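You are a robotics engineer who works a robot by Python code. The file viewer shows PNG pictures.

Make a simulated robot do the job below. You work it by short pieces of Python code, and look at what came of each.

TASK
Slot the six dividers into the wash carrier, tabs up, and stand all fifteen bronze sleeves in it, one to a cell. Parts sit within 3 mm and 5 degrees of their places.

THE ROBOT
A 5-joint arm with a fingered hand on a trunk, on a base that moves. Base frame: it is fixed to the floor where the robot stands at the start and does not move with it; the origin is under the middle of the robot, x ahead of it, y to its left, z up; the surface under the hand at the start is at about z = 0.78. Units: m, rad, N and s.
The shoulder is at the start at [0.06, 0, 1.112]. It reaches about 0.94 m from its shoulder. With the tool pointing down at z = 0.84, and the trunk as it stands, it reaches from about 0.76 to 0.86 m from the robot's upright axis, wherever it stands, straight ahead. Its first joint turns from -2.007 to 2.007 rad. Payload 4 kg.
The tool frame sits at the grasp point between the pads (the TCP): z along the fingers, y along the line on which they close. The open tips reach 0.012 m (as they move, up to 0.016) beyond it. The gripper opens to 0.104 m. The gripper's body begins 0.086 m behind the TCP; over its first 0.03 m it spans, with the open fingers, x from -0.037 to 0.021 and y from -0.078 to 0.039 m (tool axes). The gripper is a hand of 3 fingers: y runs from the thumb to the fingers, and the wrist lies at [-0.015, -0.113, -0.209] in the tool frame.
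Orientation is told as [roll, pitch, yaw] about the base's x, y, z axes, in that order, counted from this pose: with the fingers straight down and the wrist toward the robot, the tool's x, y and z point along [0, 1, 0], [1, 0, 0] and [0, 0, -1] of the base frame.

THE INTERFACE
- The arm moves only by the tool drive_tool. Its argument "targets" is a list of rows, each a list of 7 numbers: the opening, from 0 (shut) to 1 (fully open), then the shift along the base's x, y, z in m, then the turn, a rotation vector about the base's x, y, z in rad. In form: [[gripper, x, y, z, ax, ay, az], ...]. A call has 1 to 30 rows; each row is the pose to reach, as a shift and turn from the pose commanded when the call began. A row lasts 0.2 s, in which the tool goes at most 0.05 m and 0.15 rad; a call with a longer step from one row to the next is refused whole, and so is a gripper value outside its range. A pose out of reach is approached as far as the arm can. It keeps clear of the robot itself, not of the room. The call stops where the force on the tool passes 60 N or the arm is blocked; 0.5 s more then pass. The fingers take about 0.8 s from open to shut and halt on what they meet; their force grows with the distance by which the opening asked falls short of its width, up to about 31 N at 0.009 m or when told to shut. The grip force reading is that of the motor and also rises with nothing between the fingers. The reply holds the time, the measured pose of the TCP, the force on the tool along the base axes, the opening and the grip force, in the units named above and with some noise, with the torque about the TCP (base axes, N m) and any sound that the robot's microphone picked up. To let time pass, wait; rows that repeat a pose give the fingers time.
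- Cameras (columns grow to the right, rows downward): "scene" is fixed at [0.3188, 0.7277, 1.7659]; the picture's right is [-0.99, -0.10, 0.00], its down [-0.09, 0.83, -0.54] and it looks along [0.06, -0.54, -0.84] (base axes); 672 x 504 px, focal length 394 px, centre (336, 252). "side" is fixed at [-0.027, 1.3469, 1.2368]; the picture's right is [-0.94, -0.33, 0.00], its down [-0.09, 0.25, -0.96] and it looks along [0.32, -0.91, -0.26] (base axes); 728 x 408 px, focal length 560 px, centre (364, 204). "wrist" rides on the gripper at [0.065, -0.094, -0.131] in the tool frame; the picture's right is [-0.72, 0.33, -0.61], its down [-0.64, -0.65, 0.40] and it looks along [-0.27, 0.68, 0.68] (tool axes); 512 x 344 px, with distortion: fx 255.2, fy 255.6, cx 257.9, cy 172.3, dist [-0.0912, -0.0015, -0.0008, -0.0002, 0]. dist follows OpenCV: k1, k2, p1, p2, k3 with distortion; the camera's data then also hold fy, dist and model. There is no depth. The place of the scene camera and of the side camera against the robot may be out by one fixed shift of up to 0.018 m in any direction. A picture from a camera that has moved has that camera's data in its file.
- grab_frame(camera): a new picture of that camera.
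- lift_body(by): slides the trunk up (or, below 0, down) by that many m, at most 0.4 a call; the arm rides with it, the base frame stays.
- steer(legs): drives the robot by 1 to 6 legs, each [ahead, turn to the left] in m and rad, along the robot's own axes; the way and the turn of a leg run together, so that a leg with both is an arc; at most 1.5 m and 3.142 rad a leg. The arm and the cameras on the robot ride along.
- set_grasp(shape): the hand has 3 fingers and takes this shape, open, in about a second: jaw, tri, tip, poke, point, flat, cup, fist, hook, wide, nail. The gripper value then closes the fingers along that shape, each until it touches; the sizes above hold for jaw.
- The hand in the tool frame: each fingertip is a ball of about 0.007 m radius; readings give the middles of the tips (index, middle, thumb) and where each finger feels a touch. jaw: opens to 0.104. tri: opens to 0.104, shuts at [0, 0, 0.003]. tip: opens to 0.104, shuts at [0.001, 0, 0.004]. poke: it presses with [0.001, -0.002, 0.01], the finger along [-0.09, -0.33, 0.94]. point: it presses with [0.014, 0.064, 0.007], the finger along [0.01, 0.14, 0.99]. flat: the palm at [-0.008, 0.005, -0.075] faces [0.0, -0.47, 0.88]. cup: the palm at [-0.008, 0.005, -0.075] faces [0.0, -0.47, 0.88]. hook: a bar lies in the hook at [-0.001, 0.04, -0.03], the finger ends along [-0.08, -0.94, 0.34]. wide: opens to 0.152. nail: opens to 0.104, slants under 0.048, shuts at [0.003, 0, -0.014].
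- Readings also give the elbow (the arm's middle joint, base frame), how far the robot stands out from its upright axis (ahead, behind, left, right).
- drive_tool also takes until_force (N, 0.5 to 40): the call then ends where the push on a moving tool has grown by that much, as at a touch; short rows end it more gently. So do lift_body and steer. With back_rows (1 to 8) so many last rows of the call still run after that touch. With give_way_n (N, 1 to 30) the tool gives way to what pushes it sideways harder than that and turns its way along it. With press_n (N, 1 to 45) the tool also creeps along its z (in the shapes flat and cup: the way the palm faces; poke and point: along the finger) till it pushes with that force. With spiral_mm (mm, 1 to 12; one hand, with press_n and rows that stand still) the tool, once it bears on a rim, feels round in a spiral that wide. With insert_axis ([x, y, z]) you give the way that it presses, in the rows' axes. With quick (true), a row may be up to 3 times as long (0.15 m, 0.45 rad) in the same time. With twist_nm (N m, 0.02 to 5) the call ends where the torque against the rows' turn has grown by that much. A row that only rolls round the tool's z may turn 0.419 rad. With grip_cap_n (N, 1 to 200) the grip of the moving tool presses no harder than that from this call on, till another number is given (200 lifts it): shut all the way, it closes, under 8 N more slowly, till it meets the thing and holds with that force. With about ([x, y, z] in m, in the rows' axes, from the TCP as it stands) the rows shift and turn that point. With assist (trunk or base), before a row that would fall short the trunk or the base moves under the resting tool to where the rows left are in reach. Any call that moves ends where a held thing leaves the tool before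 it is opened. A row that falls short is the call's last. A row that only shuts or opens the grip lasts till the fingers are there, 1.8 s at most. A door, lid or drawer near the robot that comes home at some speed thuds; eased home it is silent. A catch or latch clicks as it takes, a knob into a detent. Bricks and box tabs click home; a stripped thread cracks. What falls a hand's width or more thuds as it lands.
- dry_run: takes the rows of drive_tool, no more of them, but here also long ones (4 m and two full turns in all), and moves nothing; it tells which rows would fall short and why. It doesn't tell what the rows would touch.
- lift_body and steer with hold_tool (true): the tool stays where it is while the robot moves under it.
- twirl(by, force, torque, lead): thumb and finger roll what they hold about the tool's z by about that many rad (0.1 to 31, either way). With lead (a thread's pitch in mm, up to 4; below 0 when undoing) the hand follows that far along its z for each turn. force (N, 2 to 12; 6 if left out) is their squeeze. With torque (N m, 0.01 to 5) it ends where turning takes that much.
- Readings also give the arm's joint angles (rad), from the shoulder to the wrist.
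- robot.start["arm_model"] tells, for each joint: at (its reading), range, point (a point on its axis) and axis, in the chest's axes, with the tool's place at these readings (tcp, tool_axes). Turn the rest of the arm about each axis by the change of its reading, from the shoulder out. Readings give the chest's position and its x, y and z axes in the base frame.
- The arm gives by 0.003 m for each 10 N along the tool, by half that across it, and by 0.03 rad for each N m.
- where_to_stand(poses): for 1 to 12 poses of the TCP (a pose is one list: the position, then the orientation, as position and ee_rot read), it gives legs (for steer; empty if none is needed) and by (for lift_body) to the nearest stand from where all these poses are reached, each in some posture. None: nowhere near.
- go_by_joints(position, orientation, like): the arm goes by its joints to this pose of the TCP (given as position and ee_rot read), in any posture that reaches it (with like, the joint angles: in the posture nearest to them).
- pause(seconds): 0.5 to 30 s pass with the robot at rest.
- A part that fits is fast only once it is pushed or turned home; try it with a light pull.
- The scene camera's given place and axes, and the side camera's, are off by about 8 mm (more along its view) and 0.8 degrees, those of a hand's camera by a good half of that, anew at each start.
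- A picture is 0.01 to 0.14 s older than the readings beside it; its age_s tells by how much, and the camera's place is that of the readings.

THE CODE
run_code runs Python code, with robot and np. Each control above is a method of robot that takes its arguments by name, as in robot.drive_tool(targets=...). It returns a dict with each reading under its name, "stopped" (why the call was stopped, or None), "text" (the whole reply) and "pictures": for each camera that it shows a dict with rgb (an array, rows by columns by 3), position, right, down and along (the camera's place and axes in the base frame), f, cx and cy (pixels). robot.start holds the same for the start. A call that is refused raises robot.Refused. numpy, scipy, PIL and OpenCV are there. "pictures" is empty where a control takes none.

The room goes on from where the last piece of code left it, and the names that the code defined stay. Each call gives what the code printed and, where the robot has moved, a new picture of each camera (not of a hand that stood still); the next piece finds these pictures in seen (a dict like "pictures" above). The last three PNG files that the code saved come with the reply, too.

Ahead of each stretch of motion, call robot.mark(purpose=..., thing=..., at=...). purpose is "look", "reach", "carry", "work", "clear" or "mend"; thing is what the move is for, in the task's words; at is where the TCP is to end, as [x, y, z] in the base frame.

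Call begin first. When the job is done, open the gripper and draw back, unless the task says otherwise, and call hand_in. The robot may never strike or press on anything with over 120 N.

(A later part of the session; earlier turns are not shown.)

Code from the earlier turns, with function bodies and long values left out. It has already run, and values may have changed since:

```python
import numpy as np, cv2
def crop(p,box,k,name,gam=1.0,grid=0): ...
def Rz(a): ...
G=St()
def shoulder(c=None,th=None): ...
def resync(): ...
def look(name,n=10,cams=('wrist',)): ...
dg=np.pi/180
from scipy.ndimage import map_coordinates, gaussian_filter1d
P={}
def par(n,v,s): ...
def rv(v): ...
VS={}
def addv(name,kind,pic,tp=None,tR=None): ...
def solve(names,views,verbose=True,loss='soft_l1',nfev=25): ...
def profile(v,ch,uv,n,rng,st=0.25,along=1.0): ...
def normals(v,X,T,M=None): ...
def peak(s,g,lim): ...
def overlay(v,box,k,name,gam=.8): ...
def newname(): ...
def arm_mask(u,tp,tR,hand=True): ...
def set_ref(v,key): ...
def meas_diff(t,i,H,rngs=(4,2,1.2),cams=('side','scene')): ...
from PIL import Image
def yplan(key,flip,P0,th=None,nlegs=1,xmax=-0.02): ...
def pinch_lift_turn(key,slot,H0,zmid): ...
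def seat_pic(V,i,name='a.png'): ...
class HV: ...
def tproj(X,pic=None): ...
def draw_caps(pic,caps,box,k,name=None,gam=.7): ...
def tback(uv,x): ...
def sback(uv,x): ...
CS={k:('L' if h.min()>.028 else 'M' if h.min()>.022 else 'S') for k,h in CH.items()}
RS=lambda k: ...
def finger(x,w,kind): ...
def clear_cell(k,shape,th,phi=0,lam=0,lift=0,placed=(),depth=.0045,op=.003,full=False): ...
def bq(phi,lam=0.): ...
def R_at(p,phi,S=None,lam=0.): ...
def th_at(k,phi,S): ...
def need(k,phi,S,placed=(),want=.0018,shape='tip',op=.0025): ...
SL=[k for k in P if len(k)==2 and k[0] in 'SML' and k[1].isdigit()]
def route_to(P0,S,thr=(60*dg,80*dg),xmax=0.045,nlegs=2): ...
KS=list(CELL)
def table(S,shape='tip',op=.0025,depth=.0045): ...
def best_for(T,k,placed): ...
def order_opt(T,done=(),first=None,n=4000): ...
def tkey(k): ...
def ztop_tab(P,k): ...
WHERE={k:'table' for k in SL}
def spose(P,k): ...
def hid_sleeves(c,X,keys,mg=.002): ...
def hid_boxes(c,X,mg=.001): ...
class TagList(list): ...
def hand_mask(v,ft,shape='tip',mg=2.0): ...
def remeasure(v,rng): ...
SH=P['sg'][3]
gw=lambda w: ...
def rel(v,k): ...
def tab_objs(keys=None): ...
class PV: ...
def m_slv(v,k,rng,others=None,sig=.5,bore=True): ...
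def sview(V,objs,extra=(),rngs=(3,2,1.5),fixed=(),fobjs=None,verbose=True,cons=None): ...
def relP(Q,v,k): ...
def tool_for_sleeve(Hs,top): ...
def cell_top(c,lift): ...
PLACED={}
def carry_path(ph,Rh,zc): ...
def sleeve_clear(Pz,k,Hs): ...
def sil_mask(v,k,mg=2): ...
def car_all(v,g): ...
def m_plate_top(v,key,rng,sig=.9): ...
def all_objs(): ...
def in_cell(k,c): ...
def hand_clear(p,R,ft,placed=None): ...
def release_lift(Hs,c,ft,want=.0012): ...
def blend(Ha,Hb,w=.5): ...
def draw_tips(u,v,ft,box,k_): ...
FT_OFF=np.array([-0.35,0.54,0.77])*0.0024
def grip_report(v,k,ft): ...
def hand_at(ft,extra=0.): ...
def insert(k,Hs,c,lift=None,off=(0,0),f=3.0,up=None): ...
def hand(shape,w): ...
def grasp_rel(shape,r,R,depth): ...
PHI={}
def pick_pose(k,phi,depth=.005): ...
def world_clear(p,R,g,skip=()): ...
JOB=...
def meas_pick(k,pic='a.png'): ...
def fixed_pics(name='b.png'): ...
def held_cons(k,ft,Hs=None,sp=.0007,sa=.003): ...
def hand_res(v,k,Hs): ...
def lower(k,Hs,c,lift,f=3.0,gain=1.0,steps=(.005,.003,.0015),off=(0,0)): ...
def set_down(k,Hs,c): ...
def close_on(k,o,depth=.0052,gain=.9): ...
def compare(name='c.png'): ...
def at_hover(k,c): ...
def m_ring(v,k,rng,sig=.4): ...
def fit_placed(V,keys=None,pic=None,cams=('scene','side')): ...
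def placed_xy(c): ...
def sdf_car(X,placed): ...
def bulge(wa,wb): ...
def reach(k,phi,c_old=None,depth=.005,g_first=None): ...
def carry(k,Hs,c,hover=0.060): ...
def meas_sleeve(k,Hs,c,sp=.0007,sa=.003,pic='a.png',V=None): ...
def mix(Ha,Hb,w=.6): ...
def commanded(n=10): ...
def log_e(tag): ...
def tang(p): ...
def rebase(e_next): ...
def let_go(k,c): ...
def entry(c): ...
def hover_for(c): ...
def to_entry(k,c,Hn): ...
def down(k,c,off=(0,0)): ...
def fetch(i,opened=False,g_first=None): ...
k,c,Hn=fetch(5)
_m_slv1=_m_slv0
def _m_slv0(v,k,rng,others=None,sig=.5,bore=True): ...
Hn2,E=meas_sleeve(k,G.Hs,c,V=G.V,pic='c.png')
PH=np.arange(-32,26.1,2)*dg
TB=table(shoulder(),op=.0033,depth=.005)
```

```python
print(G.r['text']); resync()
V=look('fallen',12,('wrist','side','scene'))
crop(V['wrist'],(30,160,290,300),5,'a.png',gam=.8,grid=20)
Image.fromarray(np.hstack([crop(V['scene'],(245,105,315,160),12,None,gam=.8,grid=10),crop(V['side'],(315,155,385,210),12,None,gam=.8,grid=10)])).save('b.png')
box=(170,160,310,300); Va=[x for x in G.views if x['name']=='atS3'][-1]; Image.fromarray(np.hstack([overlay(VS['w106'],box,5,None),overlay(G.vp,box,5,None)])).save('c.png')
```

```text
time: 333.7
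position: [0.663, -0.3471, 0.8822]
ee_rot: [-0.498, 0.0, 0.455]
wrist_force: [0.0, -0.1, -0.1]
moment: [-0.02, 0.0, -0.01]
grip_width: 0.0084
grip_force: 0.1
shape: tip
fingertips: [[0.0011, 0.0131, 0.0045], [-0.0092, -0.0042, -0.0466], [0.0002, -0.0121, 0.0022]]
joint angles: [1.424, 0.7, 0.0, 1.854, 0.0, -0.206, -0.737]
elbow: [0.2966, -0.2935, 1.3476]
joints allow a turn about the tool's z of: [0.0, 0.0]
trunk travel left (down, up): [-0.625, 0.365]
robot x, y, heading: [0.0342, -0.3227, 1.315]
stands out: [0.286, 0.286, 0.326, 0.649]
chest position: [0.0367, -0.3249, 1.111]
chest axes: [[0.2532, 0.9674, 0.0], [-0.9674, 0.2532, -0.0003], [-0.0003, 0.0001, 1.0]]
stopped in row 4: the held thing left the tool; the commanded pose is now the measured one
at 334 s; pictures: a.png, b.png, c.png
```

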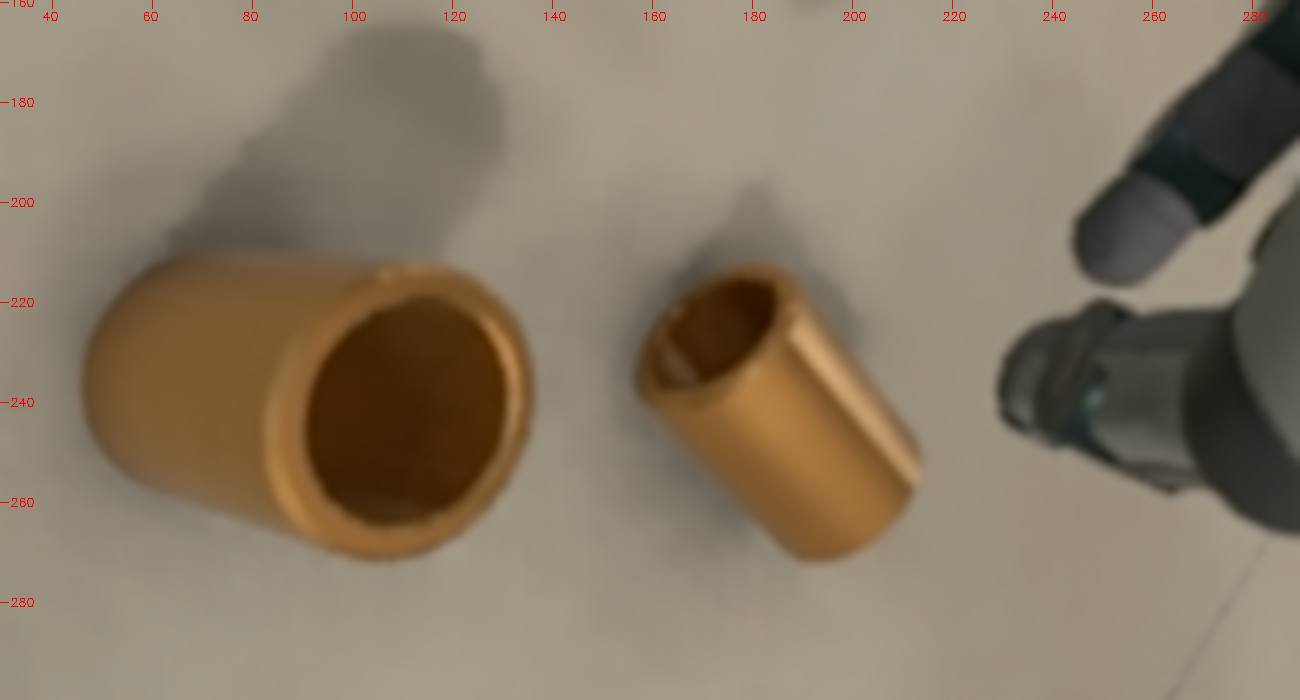

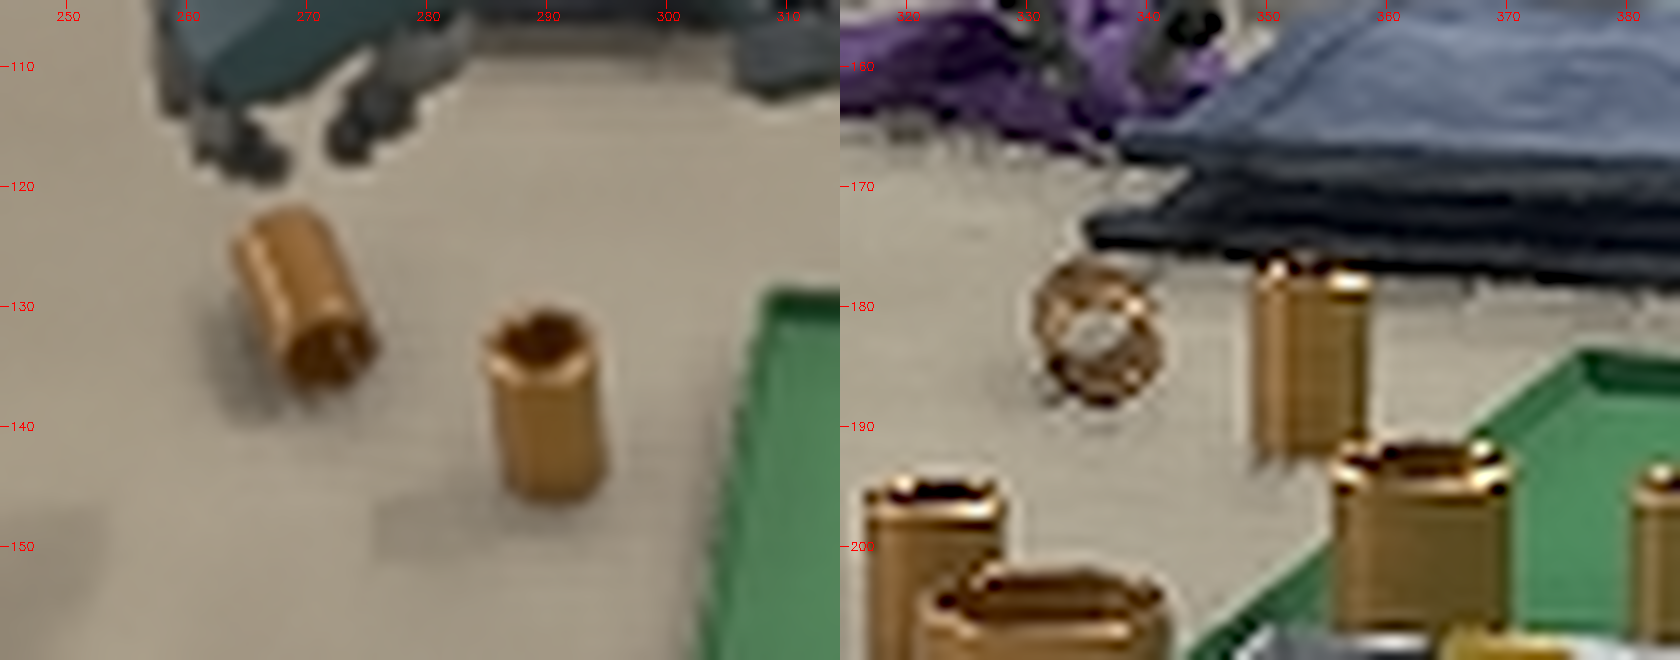

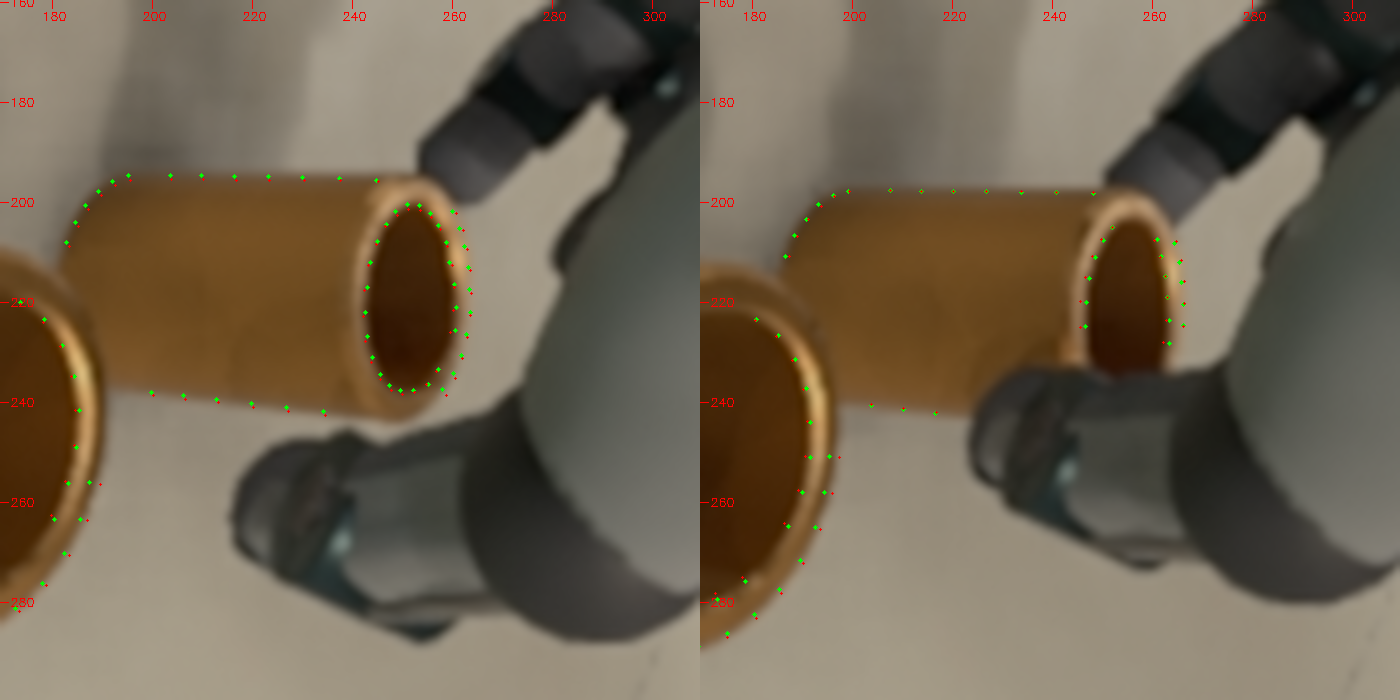

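```python
import inspect
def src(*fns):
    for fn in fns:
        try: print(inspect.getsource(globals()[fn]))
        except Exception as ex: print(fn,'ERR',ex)
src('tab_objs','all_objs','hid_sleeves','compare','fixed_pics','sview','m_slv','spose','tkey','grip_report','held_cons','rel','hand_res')
```

```text
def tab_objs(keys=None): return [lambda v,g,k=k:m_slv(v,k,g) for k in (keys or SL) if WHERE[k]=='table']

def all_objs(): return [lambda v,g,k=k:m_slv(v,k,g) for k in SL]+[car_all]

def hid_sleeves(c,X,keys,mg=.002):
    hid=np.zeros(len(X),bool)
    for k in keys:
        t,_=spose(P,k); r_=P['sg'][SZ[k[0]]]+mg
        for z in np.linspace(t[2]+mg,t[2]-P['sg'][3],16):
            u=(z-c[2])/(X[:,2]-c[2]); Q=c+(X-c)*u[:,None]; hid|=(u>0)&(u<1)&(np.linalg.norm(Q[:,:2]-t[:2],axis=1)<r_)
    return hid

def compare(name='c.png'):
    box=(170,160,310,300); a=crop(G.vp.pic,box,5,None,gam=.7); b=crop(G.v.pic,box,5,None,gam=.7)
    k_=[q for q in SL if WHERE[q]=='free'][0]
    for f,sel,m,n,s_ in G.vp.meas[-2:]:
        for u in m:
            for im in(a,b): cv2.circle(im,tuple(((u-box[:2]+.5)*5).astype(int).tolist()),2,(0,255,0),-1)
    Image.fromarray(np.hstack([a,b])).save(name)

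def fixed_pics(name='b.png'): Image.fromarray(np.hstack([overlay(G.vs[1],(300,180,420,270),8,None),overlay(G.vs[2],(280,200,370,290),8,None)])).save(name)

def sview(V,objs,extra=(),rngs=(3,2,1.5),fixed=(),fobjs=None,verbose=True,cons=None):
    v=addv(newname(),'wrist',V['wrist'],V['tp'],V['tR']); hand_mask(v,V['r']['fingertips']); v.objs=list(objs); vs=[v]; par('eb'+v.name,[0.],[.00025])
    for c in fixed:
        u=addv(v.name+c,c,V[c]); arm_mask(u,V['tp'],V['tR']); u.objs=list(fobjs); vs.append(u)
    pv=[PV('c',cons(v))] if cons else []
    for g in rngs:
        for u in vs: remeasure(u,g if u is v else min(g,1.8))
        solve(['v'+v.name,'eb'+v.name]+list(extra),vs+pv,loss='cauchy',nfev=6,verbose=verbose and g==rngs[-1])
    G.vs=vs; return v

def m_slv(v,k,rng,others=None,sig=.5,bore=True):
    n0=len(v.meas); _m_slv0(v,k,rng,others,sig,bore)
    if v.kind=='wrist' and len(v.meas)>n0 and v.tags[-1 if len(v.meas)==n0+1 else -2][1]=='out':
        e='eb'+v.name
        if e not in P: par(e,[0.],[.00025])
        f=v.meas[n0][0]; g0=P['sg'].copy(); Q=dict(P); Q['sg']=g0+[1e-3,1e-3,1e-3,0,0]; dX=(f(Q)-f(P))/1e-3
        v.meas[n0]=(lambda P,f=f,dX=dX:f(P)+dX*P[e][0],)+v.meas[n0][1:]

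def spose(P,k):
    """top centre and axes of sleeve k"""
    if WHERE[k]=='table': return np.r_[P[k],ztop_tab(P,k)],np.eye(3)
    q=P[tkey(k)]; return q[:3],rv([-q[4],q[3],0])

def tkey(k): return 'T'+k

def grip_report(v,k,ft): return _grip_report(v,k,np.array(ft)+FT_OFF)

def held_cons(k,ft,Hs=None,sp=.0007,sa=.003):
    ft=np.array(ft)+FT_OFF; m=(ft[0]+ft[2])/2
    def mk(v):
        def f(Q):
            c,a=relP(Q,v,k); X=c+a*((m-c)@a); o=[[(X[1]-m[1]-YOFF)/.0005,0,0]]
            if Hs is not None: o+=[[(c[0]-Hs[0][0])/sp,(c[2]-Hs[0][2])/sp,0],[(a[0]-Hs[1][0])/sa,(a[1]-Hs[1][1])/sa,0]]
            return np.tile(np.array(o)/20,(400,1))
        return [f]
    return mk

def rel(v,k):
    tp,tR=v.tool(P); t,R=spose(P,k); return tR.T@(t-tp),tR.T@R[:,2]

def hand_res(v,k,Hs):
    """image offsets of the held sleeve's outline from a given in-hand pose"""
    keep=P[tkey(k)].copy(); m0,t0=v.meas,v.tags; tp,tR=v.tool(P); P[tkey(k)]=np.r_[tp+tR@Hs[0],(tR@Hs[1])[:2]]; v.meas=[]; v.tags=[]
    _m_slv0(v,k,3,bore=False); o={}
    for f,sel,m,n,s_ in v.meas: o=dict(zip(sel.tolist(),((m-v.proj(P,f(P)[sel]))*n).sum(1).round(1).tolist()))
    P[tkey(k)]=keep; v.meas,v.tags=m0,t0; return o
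at 334 s; pictures: none, as the robot has not moved
```

```python
V=look('fallen2',10,('wrist','side','scene'))
crop(V['wrist'],(0,0,512,344),3,'a.png',gam=.8,grid=40)
crop(V['scene'],(150,60,450,320),4,'b.png',gam=.8,grid=20)
crop(V['side'],(200,110,500,280),4,'c.png',gam=.8,grid=20)
print(V['tp'],V['tR'],G.cp,G.g)
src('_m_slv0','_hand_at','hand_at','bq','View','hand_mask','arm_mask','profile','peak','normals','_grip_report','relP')
print(P['sg'],P['sb'],[ (k,P[k]) for k in SL])
```

```text
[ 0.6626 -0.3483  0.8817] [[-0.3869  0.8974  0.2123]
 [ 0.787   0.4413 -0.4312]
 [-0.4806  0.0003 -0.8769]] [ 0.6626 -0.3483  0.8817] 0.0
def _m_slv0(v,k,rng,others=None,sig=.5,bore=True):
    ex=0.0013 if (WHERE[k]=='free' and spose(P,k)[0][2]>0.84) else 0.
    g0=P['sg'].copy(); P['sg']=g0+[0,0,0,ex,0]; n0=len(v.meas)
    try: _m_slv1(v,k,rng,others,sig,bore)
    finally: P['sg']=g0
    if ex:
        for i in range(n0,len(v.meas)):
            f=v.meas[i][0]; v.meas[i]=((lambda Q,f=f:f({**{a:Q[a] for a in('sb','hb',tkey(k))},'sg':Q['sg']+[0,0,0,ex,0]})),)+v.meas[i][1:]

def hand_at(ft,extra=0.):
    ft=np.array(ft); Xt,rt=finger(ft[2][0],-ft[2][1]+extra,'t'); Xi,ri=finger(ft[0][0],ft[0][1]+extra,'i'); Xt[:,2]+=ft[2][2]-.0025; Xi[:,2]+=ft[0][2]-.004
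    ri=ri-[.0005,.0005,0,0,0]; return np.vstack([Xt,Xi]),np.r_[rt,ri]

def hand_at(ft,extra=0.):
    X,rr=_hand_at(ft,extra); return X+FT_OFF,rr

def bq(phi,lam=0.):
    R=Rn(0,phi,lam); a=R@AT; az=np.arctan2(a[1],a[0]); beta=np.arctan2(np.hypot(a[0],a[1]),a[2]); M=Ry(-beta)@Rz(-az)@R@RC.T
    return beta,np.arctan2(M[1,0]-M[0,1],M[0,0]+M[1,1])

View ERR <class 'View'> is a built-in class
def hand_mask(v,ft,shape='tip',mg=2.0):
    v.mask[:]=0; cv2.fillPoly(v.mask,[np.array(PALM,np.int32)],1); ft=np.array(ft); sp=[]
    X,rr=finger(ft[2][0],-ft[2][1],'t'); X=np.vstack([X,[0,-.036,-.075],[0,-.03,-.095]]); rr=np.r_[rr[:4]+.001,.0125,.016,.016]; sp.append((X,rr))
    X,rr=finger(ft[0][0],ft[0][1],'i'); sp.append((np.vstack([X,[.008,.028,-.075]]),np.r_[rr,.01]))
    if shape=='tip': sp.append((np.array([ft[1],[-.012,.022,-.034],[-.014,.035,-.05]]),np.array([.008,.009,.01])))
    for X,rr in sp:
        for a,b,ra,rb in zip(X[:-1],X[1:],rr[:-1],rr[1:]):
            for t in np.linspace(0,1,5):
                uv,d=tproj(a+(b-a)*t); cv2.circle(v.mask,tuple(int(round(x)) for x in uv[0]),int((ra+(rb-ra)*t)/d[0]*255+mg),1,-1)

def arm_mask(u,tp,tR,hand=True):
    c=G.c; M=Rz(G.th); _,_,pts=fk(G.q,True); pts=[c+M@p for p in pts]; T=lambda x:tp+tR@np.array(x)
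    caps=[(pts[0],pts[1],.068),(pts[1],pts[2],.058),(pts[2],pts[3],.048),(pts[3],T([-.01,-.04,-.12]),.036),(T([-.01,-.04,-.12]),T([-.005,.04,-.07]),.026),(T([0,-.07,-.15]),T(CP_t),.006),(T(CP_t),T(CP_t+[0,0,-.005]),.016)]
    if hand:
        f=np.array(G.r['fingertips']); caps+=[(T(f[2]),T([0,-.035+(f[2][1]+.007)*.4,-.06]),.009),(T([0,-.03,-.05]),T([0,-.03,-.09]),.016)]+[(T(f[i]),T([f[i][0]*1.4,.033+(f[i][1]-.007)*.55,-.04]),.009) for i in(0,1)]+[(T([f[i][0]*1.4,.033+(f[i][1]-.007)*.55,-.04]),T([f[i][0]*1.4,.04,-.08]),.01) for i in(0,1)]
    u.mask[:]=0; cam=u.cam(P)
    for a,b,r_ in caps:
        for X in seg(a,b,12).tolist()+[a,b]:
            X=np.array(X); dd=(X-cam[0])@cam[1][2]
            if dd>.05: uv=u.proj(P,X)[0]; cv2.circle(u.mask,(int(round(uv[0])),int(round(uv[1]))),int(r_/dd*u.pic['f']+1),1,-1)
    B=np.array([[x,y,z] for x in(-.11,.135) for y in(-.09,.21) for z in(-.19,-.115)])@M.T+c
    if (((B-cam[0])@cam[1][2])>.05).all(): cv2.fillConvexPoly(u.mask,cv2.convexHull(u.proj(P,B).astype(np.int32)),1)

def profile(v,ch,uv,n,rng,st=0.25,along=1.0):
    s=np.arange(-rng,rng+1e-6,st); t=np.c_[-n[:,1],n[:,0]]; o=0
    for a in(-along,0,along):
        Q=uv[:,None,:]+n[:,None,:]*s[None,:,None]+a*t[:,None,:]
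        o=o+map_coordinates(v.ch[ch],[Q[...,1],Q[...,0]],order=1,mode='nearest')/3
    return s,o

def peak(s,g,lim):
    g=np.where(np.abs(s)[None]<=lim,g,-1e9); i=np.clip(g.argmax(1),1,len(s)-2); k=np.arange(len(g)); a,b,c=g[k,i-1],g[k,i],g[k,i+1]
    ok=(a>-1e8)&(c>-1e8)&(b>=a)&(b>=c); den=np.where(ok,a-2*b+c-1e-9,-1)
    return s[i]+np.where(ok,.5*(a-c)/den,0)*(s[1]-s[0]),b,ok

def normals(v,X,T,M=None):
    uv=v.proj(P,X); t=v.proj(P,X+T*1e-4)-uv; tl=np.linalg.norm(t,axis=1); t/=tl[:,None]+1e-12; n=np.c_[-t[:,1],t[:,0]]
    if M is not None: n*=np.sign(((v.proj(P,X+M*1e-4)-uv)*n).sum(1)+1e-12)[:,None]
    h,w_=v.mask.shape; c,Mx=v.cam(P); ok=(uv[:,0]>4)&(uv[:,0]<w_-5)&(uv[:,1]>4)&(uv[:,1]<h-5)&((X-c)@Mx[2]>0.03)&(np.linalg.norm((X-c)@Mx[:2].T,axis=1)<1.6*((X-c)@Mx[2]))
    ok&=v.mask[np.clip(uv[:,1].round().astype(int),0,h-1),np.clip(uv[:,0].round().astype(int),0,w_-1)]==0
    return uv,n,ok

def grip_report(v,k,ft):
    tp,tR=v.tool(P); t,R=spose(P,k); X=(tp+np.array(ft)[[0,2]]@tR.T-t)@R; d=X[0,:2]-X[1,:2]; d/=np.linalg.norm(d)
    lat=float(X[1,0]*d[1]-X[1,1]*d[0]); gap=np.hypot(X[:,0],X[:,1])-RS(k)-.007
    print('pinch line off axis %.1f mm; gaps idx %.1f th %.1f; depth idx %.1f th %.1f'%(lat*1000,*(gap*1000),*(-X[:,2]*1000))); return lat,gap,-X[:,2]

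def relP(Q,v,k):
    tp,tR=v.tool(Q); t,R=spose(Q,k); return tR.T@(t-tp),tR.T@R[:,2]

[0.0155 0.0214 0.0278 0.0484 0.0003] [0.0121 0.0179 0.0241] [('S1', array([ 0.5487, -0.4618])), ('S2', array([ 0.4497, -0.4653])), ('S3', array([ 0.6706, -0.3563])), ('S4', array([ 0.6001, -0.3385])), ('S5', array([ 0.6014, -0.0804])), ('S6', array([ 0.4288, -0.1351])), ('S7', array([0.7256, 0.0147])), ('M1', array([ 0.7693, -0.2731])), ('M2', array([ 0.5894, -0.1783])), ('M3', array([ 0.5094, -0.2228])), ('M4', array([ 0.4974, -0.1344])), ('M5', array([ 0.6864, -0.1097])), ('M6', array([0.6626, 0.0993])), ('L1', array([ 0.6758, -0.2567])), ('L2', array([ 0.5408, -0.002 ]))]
at 334 s; pictures: a.png, b.png, c.png
```

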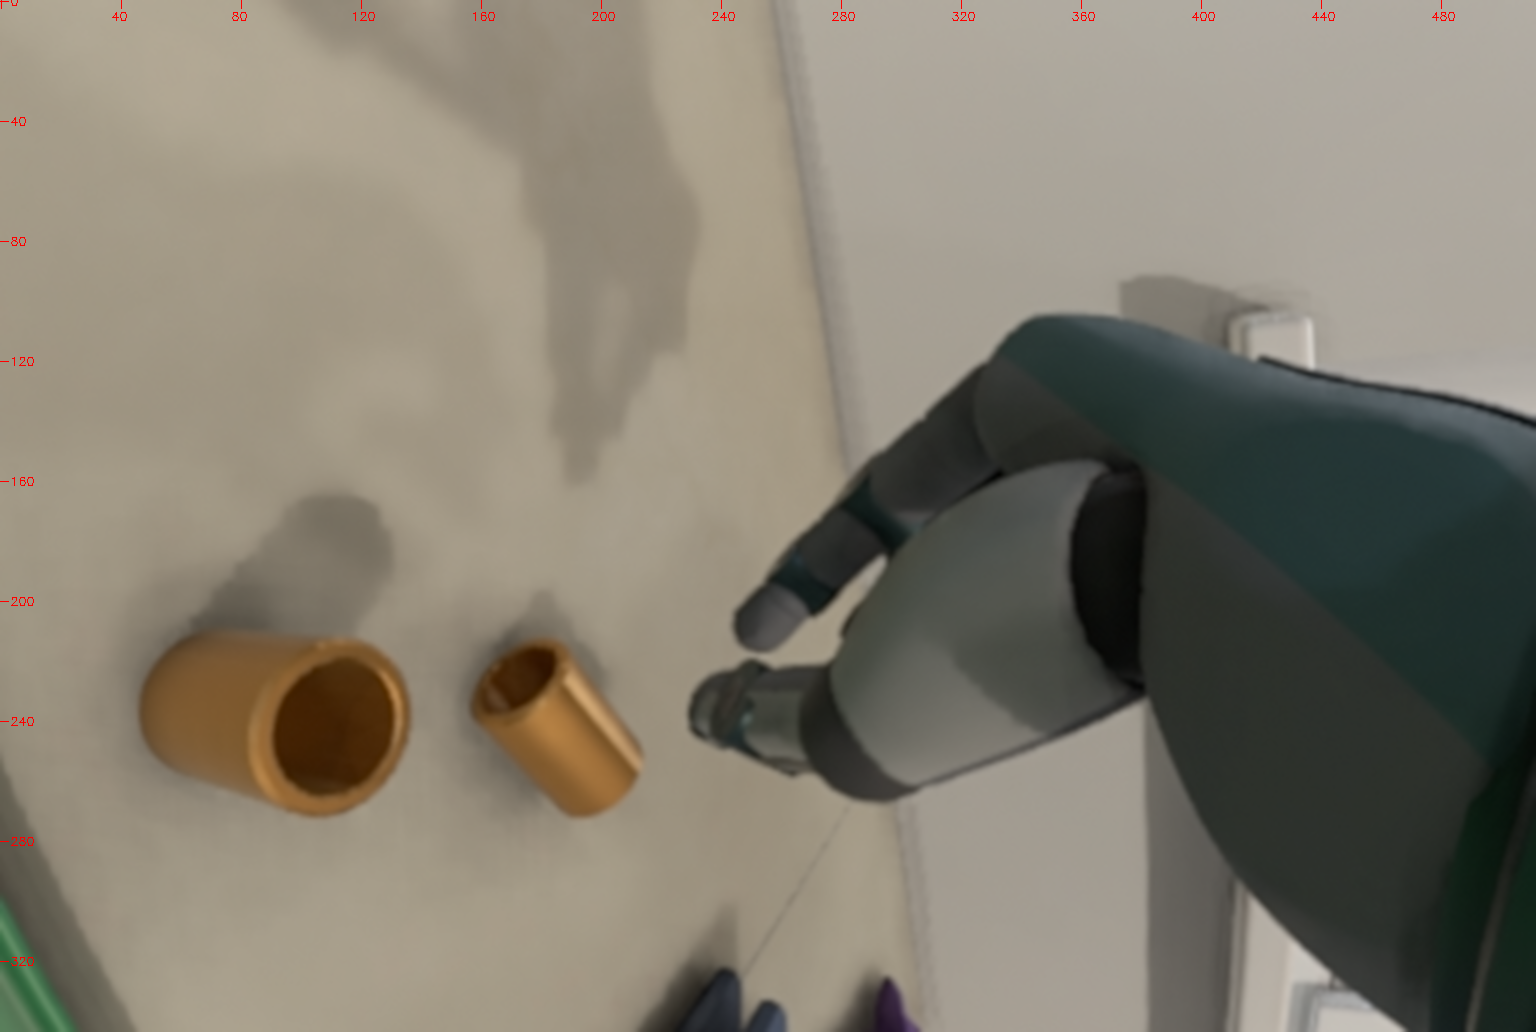

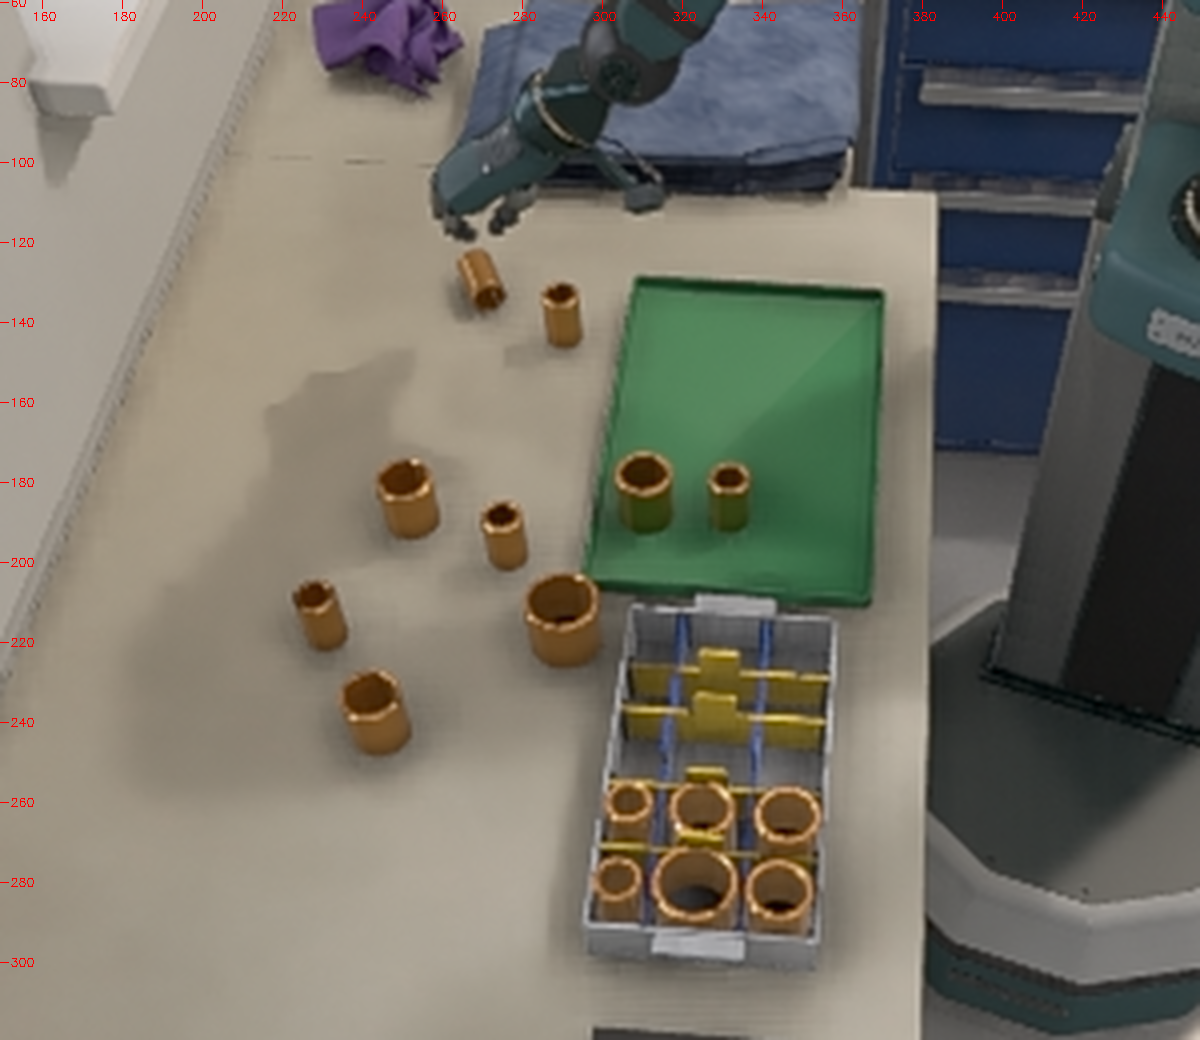

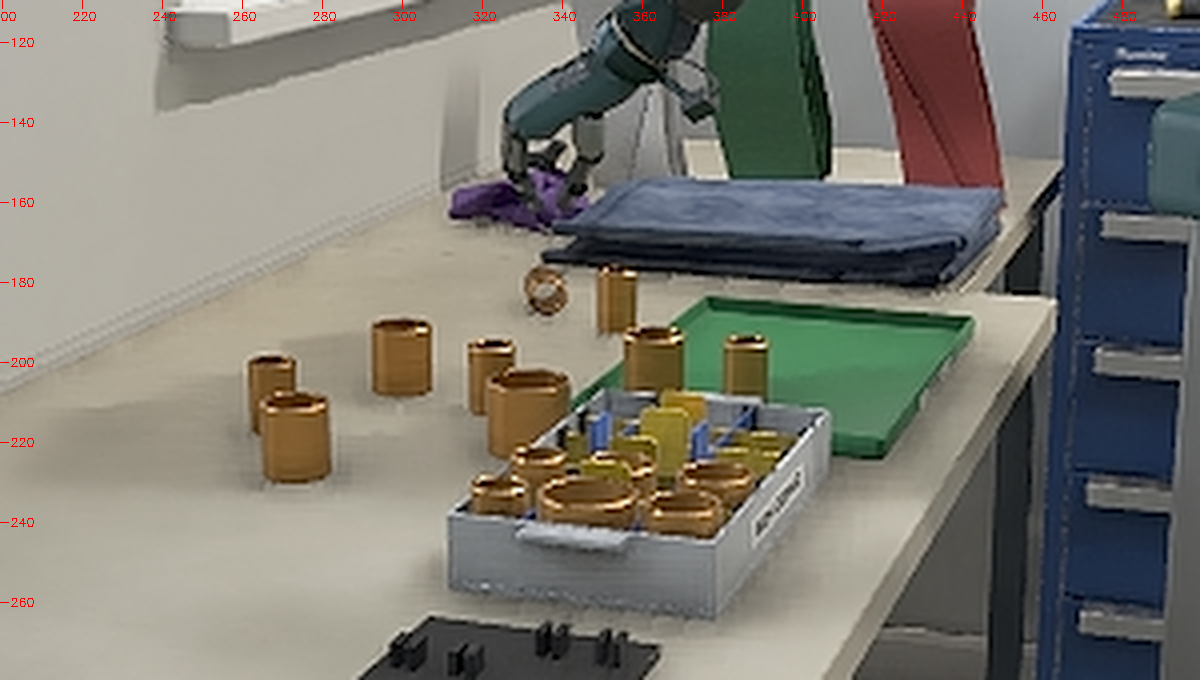

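```python
for r_ in G.log:
    if r_.get('time',0)>235 and r_.get('grip_force',0)>3: print(r_['time'],r_['grip_width'],r_['grip_force'],r_['fingertips'][0],r_['fingertips'][2],r_.get('touch'))
print(G.v.ch.keys(), P['zt'])
_spose0=spose
def spose(P,k):
    """top centre and axes of sleeve k"""
    if WHERE[k]=='lying':
        x,y,az=P['Y'+k]; a=np.array([np.cos(az),np.sin(az),0]); R=np.c_[[-a[1],a[0],0],[0,0,1.],a]
        return np.array([x,y,P['zt'][0]+RS(k)])+a*SH/2,R
    if WHERE[k]=='gen':
        q=P['Q'+k]; R=rv(q[3:5]@G.Q0[:,:2].T)@G.Q0; return q[:3],R
    return _spose0(P,k)
def m_cyl(v,k,rng,sig=.5,thr=4):
    if 'rb' not in v.ch:
        a=v.pic['f32']; v.ch['rb']=(a[...,0]-a[...,2])/(a.sum(2)+30)*300
    t,R=spose(P,k); c=v.cam(P)[0]; r_=RS(k); L=P['sg'][3]; l=(c-t)@R; a0=np.arctan2(l[1],l[0]); h=np.arccos(r_/np.hypot(l[0],l[1]))
    pts=[];T=[];M=[]
    for s_ in(1,-1):
        u=np.array([np.cos(a0+s_*h),np.sin(a0+s_*h),0])
        for z in np.linspace(-.004,-L+.004,9): pts.append(u*r_+[0,0,z]); T.append([0,0,1.]); M.append(u)
    for z,nz in((0,1),(-L,-1)):
        facing=(l[2]-z)*nz>0
        for a in (np.linspace(a0+h+.15,a0+2*np.pi-h-.15,12) if facing else np.linspace(a0-h+.15,a0+h-.15,12)):
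            u=np.array([np.cos(a),np.sin(a),0]); pts.append(u*r_+[0,0,z]); T.append([-u[1],u[0],0]); M.append(u+[0,0,nz])
    pts=np.array(pts); T=np.array(T); M=np.array(M)
    def f(P):
        t,R=spose(P,k); return t+pts@R.T
    X=f(P); uv,n,ok=normals(v,X,T@R.T,M@R.T); cen=v.proj(P,t-R[:,2]*L/2)[0]; n*=np.sign(((uv-cen)*n).sum(1))[:,None]
    ok&=~hid_sleeves(c,X,[o for o in SL if o!=k and WHERE[o] in('table','placed')])
    s,I=profile(v,'rb',uv,n,rng+3,along=.7); g=-gaussian_filter1d(I,3,axis=1,order=1)/.25; o,b,kk=peak(s,g,rng); i=np.where(ok&kk&(b>thr))[0]
    if len(i): v.meas.append((f,i,uv[i]+n[i]*o[i,None],n[i],sig)); v.tags.append((k,'cyl'))
WHERE['S3']='lying'; par('YS3',[.675,-.365,115*dg],[.02,.02,.3])
v=addv(newname(),'wrist',V['wrist'],V['tp'],V['tR']); hand_mask(v,V['r']['fingertips']); par('eb'+v.name,[0.],[.00025]); v.objs=[lambda v,g:m_cyl(v,'S3',g),lambda v,g:m_slv(v,'S4',min(g,3))]
us=[]
for c in('scene','side'):
    u=addv(v.name+c,c,V[c]); arm_mask(u,V['tp'],V['tR']); u.objs=[lambda v,g:m_cyl(v,'S3',min(g,3),.5)]; us.append(u)
for g in(12,8,4,2,1.5):
    for u in [v]+us: remeasure(u,g)
    solve(['YS3','v'+v.name,'eb'+v.name],[v]+us,loss='cauchy' if g<5 else 'soft_l1',nfev=6); print(P['YS3'],P['YS3'][2]/dg,P['v'+v.name]*1000)
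overlay(v,(30,170,260,300),6,'a.png'); Image.fromarray(np.hstack([overlay(us[0],(250,110,300,160),12,None),overlay(us[1],(320,160,370,210),12,None)])).save('b.png')
```

```text
241.4 0.0292 7.2 [0.0012, 0.0206, 0.0036] [0.0, -0.0211, 0.0032] [[0.0004, 0.0171, 0.004], None, [-0.0001, -0.0161, 0.0029]]
246.2 0.0269 14.2 [0.0001, 0.021, 0.0047] [0.0, -0.0211, 0.0032] [[-0.0008, 0.0171, 0.0038], None, [-0.0005, -0.0148, 0.0028]]
247.8 0.027 13.9 [0.0001, 0.021, 0.0047] [-0.0004, -0.0203, 0.0028] [[-0.0006, 0.0175, 0.0042], None, [-0.0032, -0.0159, 0.0029]]
250.6 0.0261 13.9 [0.0001, 0.021, 0.0047] [-0.0004, -0.0203, 0.0028] [[-0.0007, 0.0176, 0.0038], None, [-0.0013, -0.0164, 0.003]]
257.1 0.0491 19.6 [0.0, 0.0314, 0.0035] [0.0006, -0.0333, 0.004] [[0.0, 0.0268, 0.0037], None, [0.0005, -0.0286, 0.0036]]
261.1 0.0484 18.5 [0.0, 0.0314, 0.0035] [0.0006, -0.0333, 0.004] [[-0.0001, 0.0271, 0.0046], None, [-0.0004, -0.0282, 0.0034]]
263.2 0.0484 20.0 [0.0, 0.0314, 0.0035] [0.0006, -0.0333, 0.004] [[0.0001, 0.0261, 0.004], None, [-0.0002, -0.0289, 0.003]]
265.5 0.0484 19.1 [0.0, 0.0314, 0.0035] [0.0006, -0.0333, 0.004] [[-0.0003, 0.0261, 0.0039], None, [0.0003, -0.0287, 0.0027]]
266.9 0.0484 19.0 [0.0, 0.0314, 0.0035] [0.0006, -0.0333, 0.004] [[0.0, 0.0273, 0.0035], None, [0.0004, -0.0282, 0.0031]]
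274.1 0.0385 15.6 [-0.0006, 0.0259, 0.0043] [0.0009, -0.0265, 0.0027] [[0.0004, 0.0218, 0.0039], None, [0.0002, -0.022, 0.0033]]
278.5 0.0378 16.5 [-0.0006, 0.0259, 0.0043] [0.0009, -0.0265, 0.0027] [[-0.0005, 0.0213, 0.004], None, [0.0001, -0.0224, 0.0024]]
280.8 0.0378 15.8 [-0.0006, 0.0259, 0.0043] [0.0009, -0.0265, 0.0027] [[-0.0002, 0.0223, 0.0032], None, [-0.0003, -0.0225, 0.0036]]
281.7 0.0378 16.1 [-0.0006, 0.0259, 0.0043] [0.0009, -0.0265, 0.0027] [[-0.0004, 0.0221, 0.0041], None, [0.0, -0.022, 0.0027]]
289.3 0.0268 14.2 [-0.0007, 0.0201, 0.0034] [0.001, -0.0226, 0.004] [[-0.0006, 0.0159, 0.0044], None, [0.0001, -0.0173, 0.0036]]
293.7 0.0268 14.2 [-0.0007, 0.0201, 0.0034] [0.001, -0.0226, 0.004] [[-0.0004, 0.0147, 0.0045], None, [0.0004, -0.0184, 0.0029]]
295.3 0.0271 14.0 [-0.0007, 0.0201, 0.0034] [0.001, -0.0226, 0.004] [[0.0, 0.0151, 0.0038], None, [-0.0015, -0.0185, 0.0036]]
298.2 0.0271 14.5 [-0.0007, 0.0201, 0.0034] [-0.0011, -0.0231, 0.0032] [[-0.0003, 0.0144, 0.0046], None, [-0.0002, -0.0182, 0.0041]]
304.6 0.04 16.1 [0.0002, 0.0259, 0.0043] [0.0, -0.0283, 0.0028] [[0.0005, 0.0213, 0.0037], None, [0.0003, -0.0232, 0.0034]]
307.7 0.0378 16.1 [0.0002, 0.0259, 0.0043] [-0.0001, -0.0276, 0.0029] [[-0.0011, 0.022, 0.0046], None, [-0.0016, -0.0223, 0.0033]]
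309.0 0.0378 16.2 [0.0002, 0.0259, 0.0043] [-0.0001, -0.0276, 0.0029] [[-0.0005, 0.0222, 0.0037], None, [-0.0005, -0.0212, 0.0029]]
311.9 0.0378 15.2 [0.0002, 0.0259, 0.0043] [0.0009, -0.0271, 0.0025] [[-0.0013, 0.0215, 0.0039], None, [-0.0003, -0.0213, 0.0039]]
318.4 0.0375 15.9 [0.0011, 0.0267, 0.0038] [0.0003, -0.0272, 0.0037] [[0.0008, 0.0226, 0.0038], None, [-0.0001, -0.0219, 0.0027]]
321.7 0.0375 15.8 [0.0011, 0.0267, 0.0038] [0.0009, -0.0276, 0.0033] [[0.0006, 0.022, 0.0038], None, [0.0013, -0.0227, 0.0032]]
322.8 0.0375 16.1 [0.0011, 0.0267, 0.0038] [0.0009, -0.0276, 0.0033] [[0.0009, 0.022, 0.0039], None, [0.0008, -0.0222, 0.0031]]
325.2 0.0375 16.1 [0.0011, 0.0267, 0.0038] [0.0009, -0.0276, 0.0033] [[0.001, 0.022, 0.0041], None, [0.0014, -0.0215, 0.0031]]
332.5 0.0283 8.6 [0.0001, 0.0231, 0.0038] [0.0003, -0.0188, 0.0032] [[0.0001, 0.0195, 0.0041], None, [-0.0011, -0.0134, 0.003]]
dict_keys(['g', 'B', 'Y', 'O', 'c1', 'c2', 'r']) [0.7802]
{'w108': (88, 0.75), 'w108scene': (27, 1.39), 'w108side': (42, 0.67)}
[ 0.6777 -0.3744  2.0376] 116.74505347350632 [-0.7828 -0.1815  0.9555 -1.9206 -2.6351  1.9378]
{'w108': (92, 0.69), 'w108scene': (41, 1.35), 'w108side': (42, 0.46)}
[ 0.6818 -0.3824  2.0404] 116.90624659854356 [-0.6887 -0.2581  0.7298 -1.7686 -2.4301  2.0205]
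{'w108': (107, 0.62), 'w108scene': (42, 0.89), 'w108side': (42, 0.66)}
[ 0.683  -0.3848  2.0486] 117.37676516173615 [-0.4653 -0.4277  0.3    -0.9391 -1.0776  1.7203]
{'w108': (109, 0.55), 'w108scene': (42, 0.9), 'w108side': (42, 0.7)}
[ 0.6831 -0.385   2.0529] 117.62132276384534 [-0.4476 -0.4278  0.2788 -0.8897 -1.0672  1.892 ]
{'w108': (106, 0.54), 'w108scene': (42, 0.92), 'w108side': (42, 0.68)}
[ 0.683  -0.3849  2.053 ] 117.6279682819343 [-0.4198 -0.4137  0.2535 -1.0444 -0.9954  1.8716]
at 334 s; pictures: a.png, b.png
```

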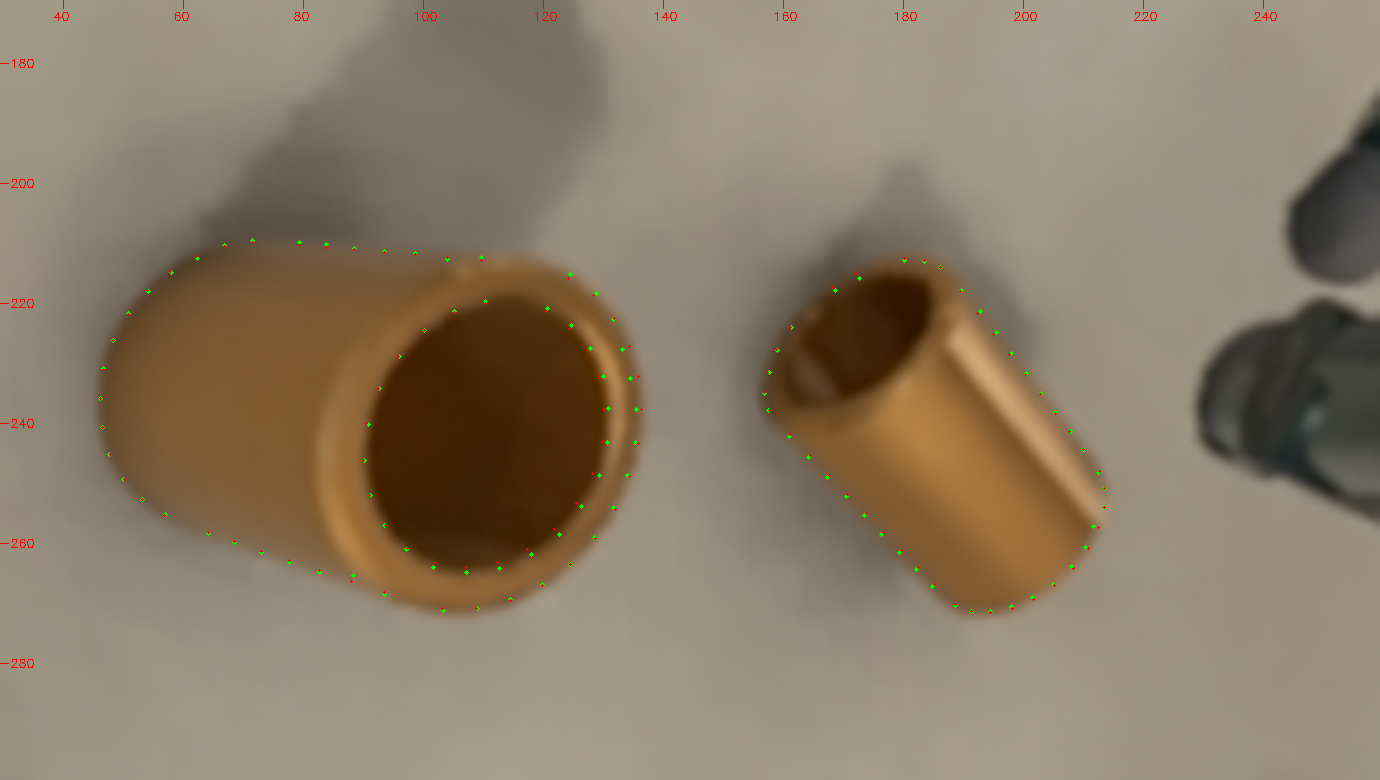

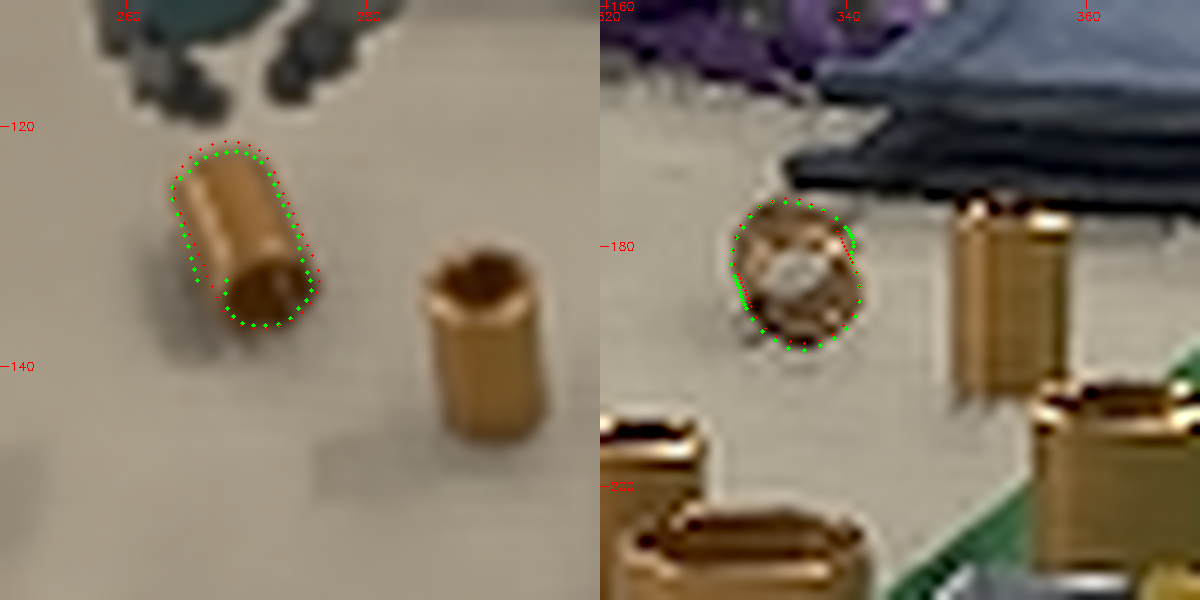

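```python
def all_objs(): return [lambda v,g,k=k:m_slv(v,k,g) for k in SL if WHERE[k]!='lying']+[car_all]
def sdf_slv(X,q):
    t,R=spose(P,q); Y=(X-t)@R; a=np.hypot(Y[:,0],Y[:,1])-RS(q); b=np.abs(Y[:,2]+SH/2)-SH/2
    return np.hypot(np.maximum(a,0),np.maximum(b,0))+np.minimum(np.maximum(a,b),0)
def world_clear(p,R,g,skip=()):
    w=(g*.104+.0145)/2; X,rr=hand('tip',w); X=np.vstack([X,[-.009,-.003,-.05],[-.012,.022,-.034]]); rr=np.r_[rr,.008,.01]; X=p+(X+FT_OFF)@R.T; kk=P['car']
    d,names=sdf_car((X-[kk[0],kk[1],0])@Rz(kk[2]),[c for c in PLACED if c not in skip]); d=d-rr[:,None]; best=(d.min(),names[d.min(0).argmin()])
    for q in SL:
        if WHERE[q] in('table','lying') and q not in skip:
            e=(sdf_slv(X,q)-rr).min()
            if e<best[0]: best=(e,q)
    return round(float(best[0]),4),best[1]
def opt_cell(c,placed,depth=.0055,phis=range(-34,35,2),op=.003):
    out=[]
    for f in phis:
        p0=cell_top(c,0); R=R_at(p0,f*dg); p,w=grasp_rel('tip',RS(CS[c]),R,depth); X,rr=[np.concatenate(z) for z in zip(hand('tip',w),hand('tip',w+op))]; kk=P['car']; row=[]
        for l in(.0015,.003,.005,.007,.009,.012):
            d,names=sdf_car((cell_top(c,l)+p+X@R.T-[kk[0],kk[1],0])@Rz(kk[2]),placed); d=d-rr[:,None]; row.append('%4.1f %-7s'%(d.min()*1000,names[d.min(0).argmin()]))
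        print(f,' '.join(row))
opt_cell('F3',list(PLACED),phis=range(-32,10,3))
```

```text
-32  1.3 F4       2.2 tab      2.8 tab      3.8 tab      5.0 tab      5.7 tab    
-29  1.4 tab      1.8 tab      2.5 tab      3.6 tab      4.3 tab      5.2 tab    
-26  0.9 tab      1.3 tab      2.2 tab      3.3 tab      3.6 tab      4.6 tab    
-23  0.4 tab      0.9 tab      1.9 tab      2.6 tab      2.9 tab      4.0 tab    
-20 -0.2 tab      0.4 tab      1.5 tab      1.7 tab      2.0 tab      3.3 tab    
-17 -0.8 tab     -0.1 tab      0.7 tab      0.7 tab      1.1 tab      2.4 tab    
-14 -1.3 tab     -0.6 tab     -0.4 tab     -0.3 tab      0.2 tab      1.0 tab    
-11 -1.9 tab     -1.5 tab     -1.5 tab     -1.4 tab     -0.8 tab     -0.4 tab    
-8 -2.7 tab     -2.7 tab     -2.7 tab     -2.6 tab     -1.9 tab     -1.9 tab    
-5 -3.9 tab     -3.9 tab     -3.9 tab     -3.7 tab     -3.4 tab     -3.4 tab    
-2 -4.9 tab     -4.9 tab     -4.9 tab     -4.9 tab     -4.9 tab     -4.9 tab    
1 -6.0 tab     -6.0 tab     -6.0 tab     -6.0 tab     -6.0 tab     -6.0 tab    
4 -7.3 tab     -7.3 tab     -7.3 tab     -7.3 tab     -7.3 tab     -7.3 tab    
7 -8.1 tab     -8.1 tab     -8.1 tab     -7.8 tab     -7.8 tab     -7.8 tab
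at 334 s; pictures: none, as the robot has not moved
```

```python
JOB[6]=('S4','F3'); JOB[9]=('S3','C2'); PHI['F3']=-26*dg
G.cp,G.cR=v.tool(P); print(G.cp)
k,c=JOB[6]
r=reach(k,PHI[c],None,depth=.0058); assert not r['stopped']
o=meas_pick(k); log_e(k+' pick')
```

```text
[ 0.6622 -0.3487  0.8819]
7 rows; clear [(8, 'S4'), (6, 'S4'), (6, 'S4')] elbow 2.08
{'stopped': None, 'time': 336.1, 'position': [0.5973, -0.334, 0.8285], 'ee_rot': [-0.447, -0.001, 0.416], 'wrist_force': [-0.4, -0.2, 0.2], 'moment': [0.02, -0.03, -0.01], 'grip_width': 0.0433, 'grip_force': 0.1}
[[0.0, 0.0292, 0.004], [-0.0085, -0.0031, -0.0466], [0.0, -0.029, 0.0025]] None
{'w109': (44, 0.38)}
view [ 0.4 -1.3 -1.4 -1.  -0.6  0. ] eb [0.0001] sleeve [-0.4  1.3] landing [ 1.6  1.2 -1.1]
pinch line off axis 0.9 mm; gaps idx 8.2 th 5.0; depth idx 7.9 th 6.6
error vs command (radial, tangential, z) ('S4 pick', np.float64(1.0), np.float64(-0.3), np.float64(-0.9))
at 336 s; pictures: scene, wrist, side, a.png
```

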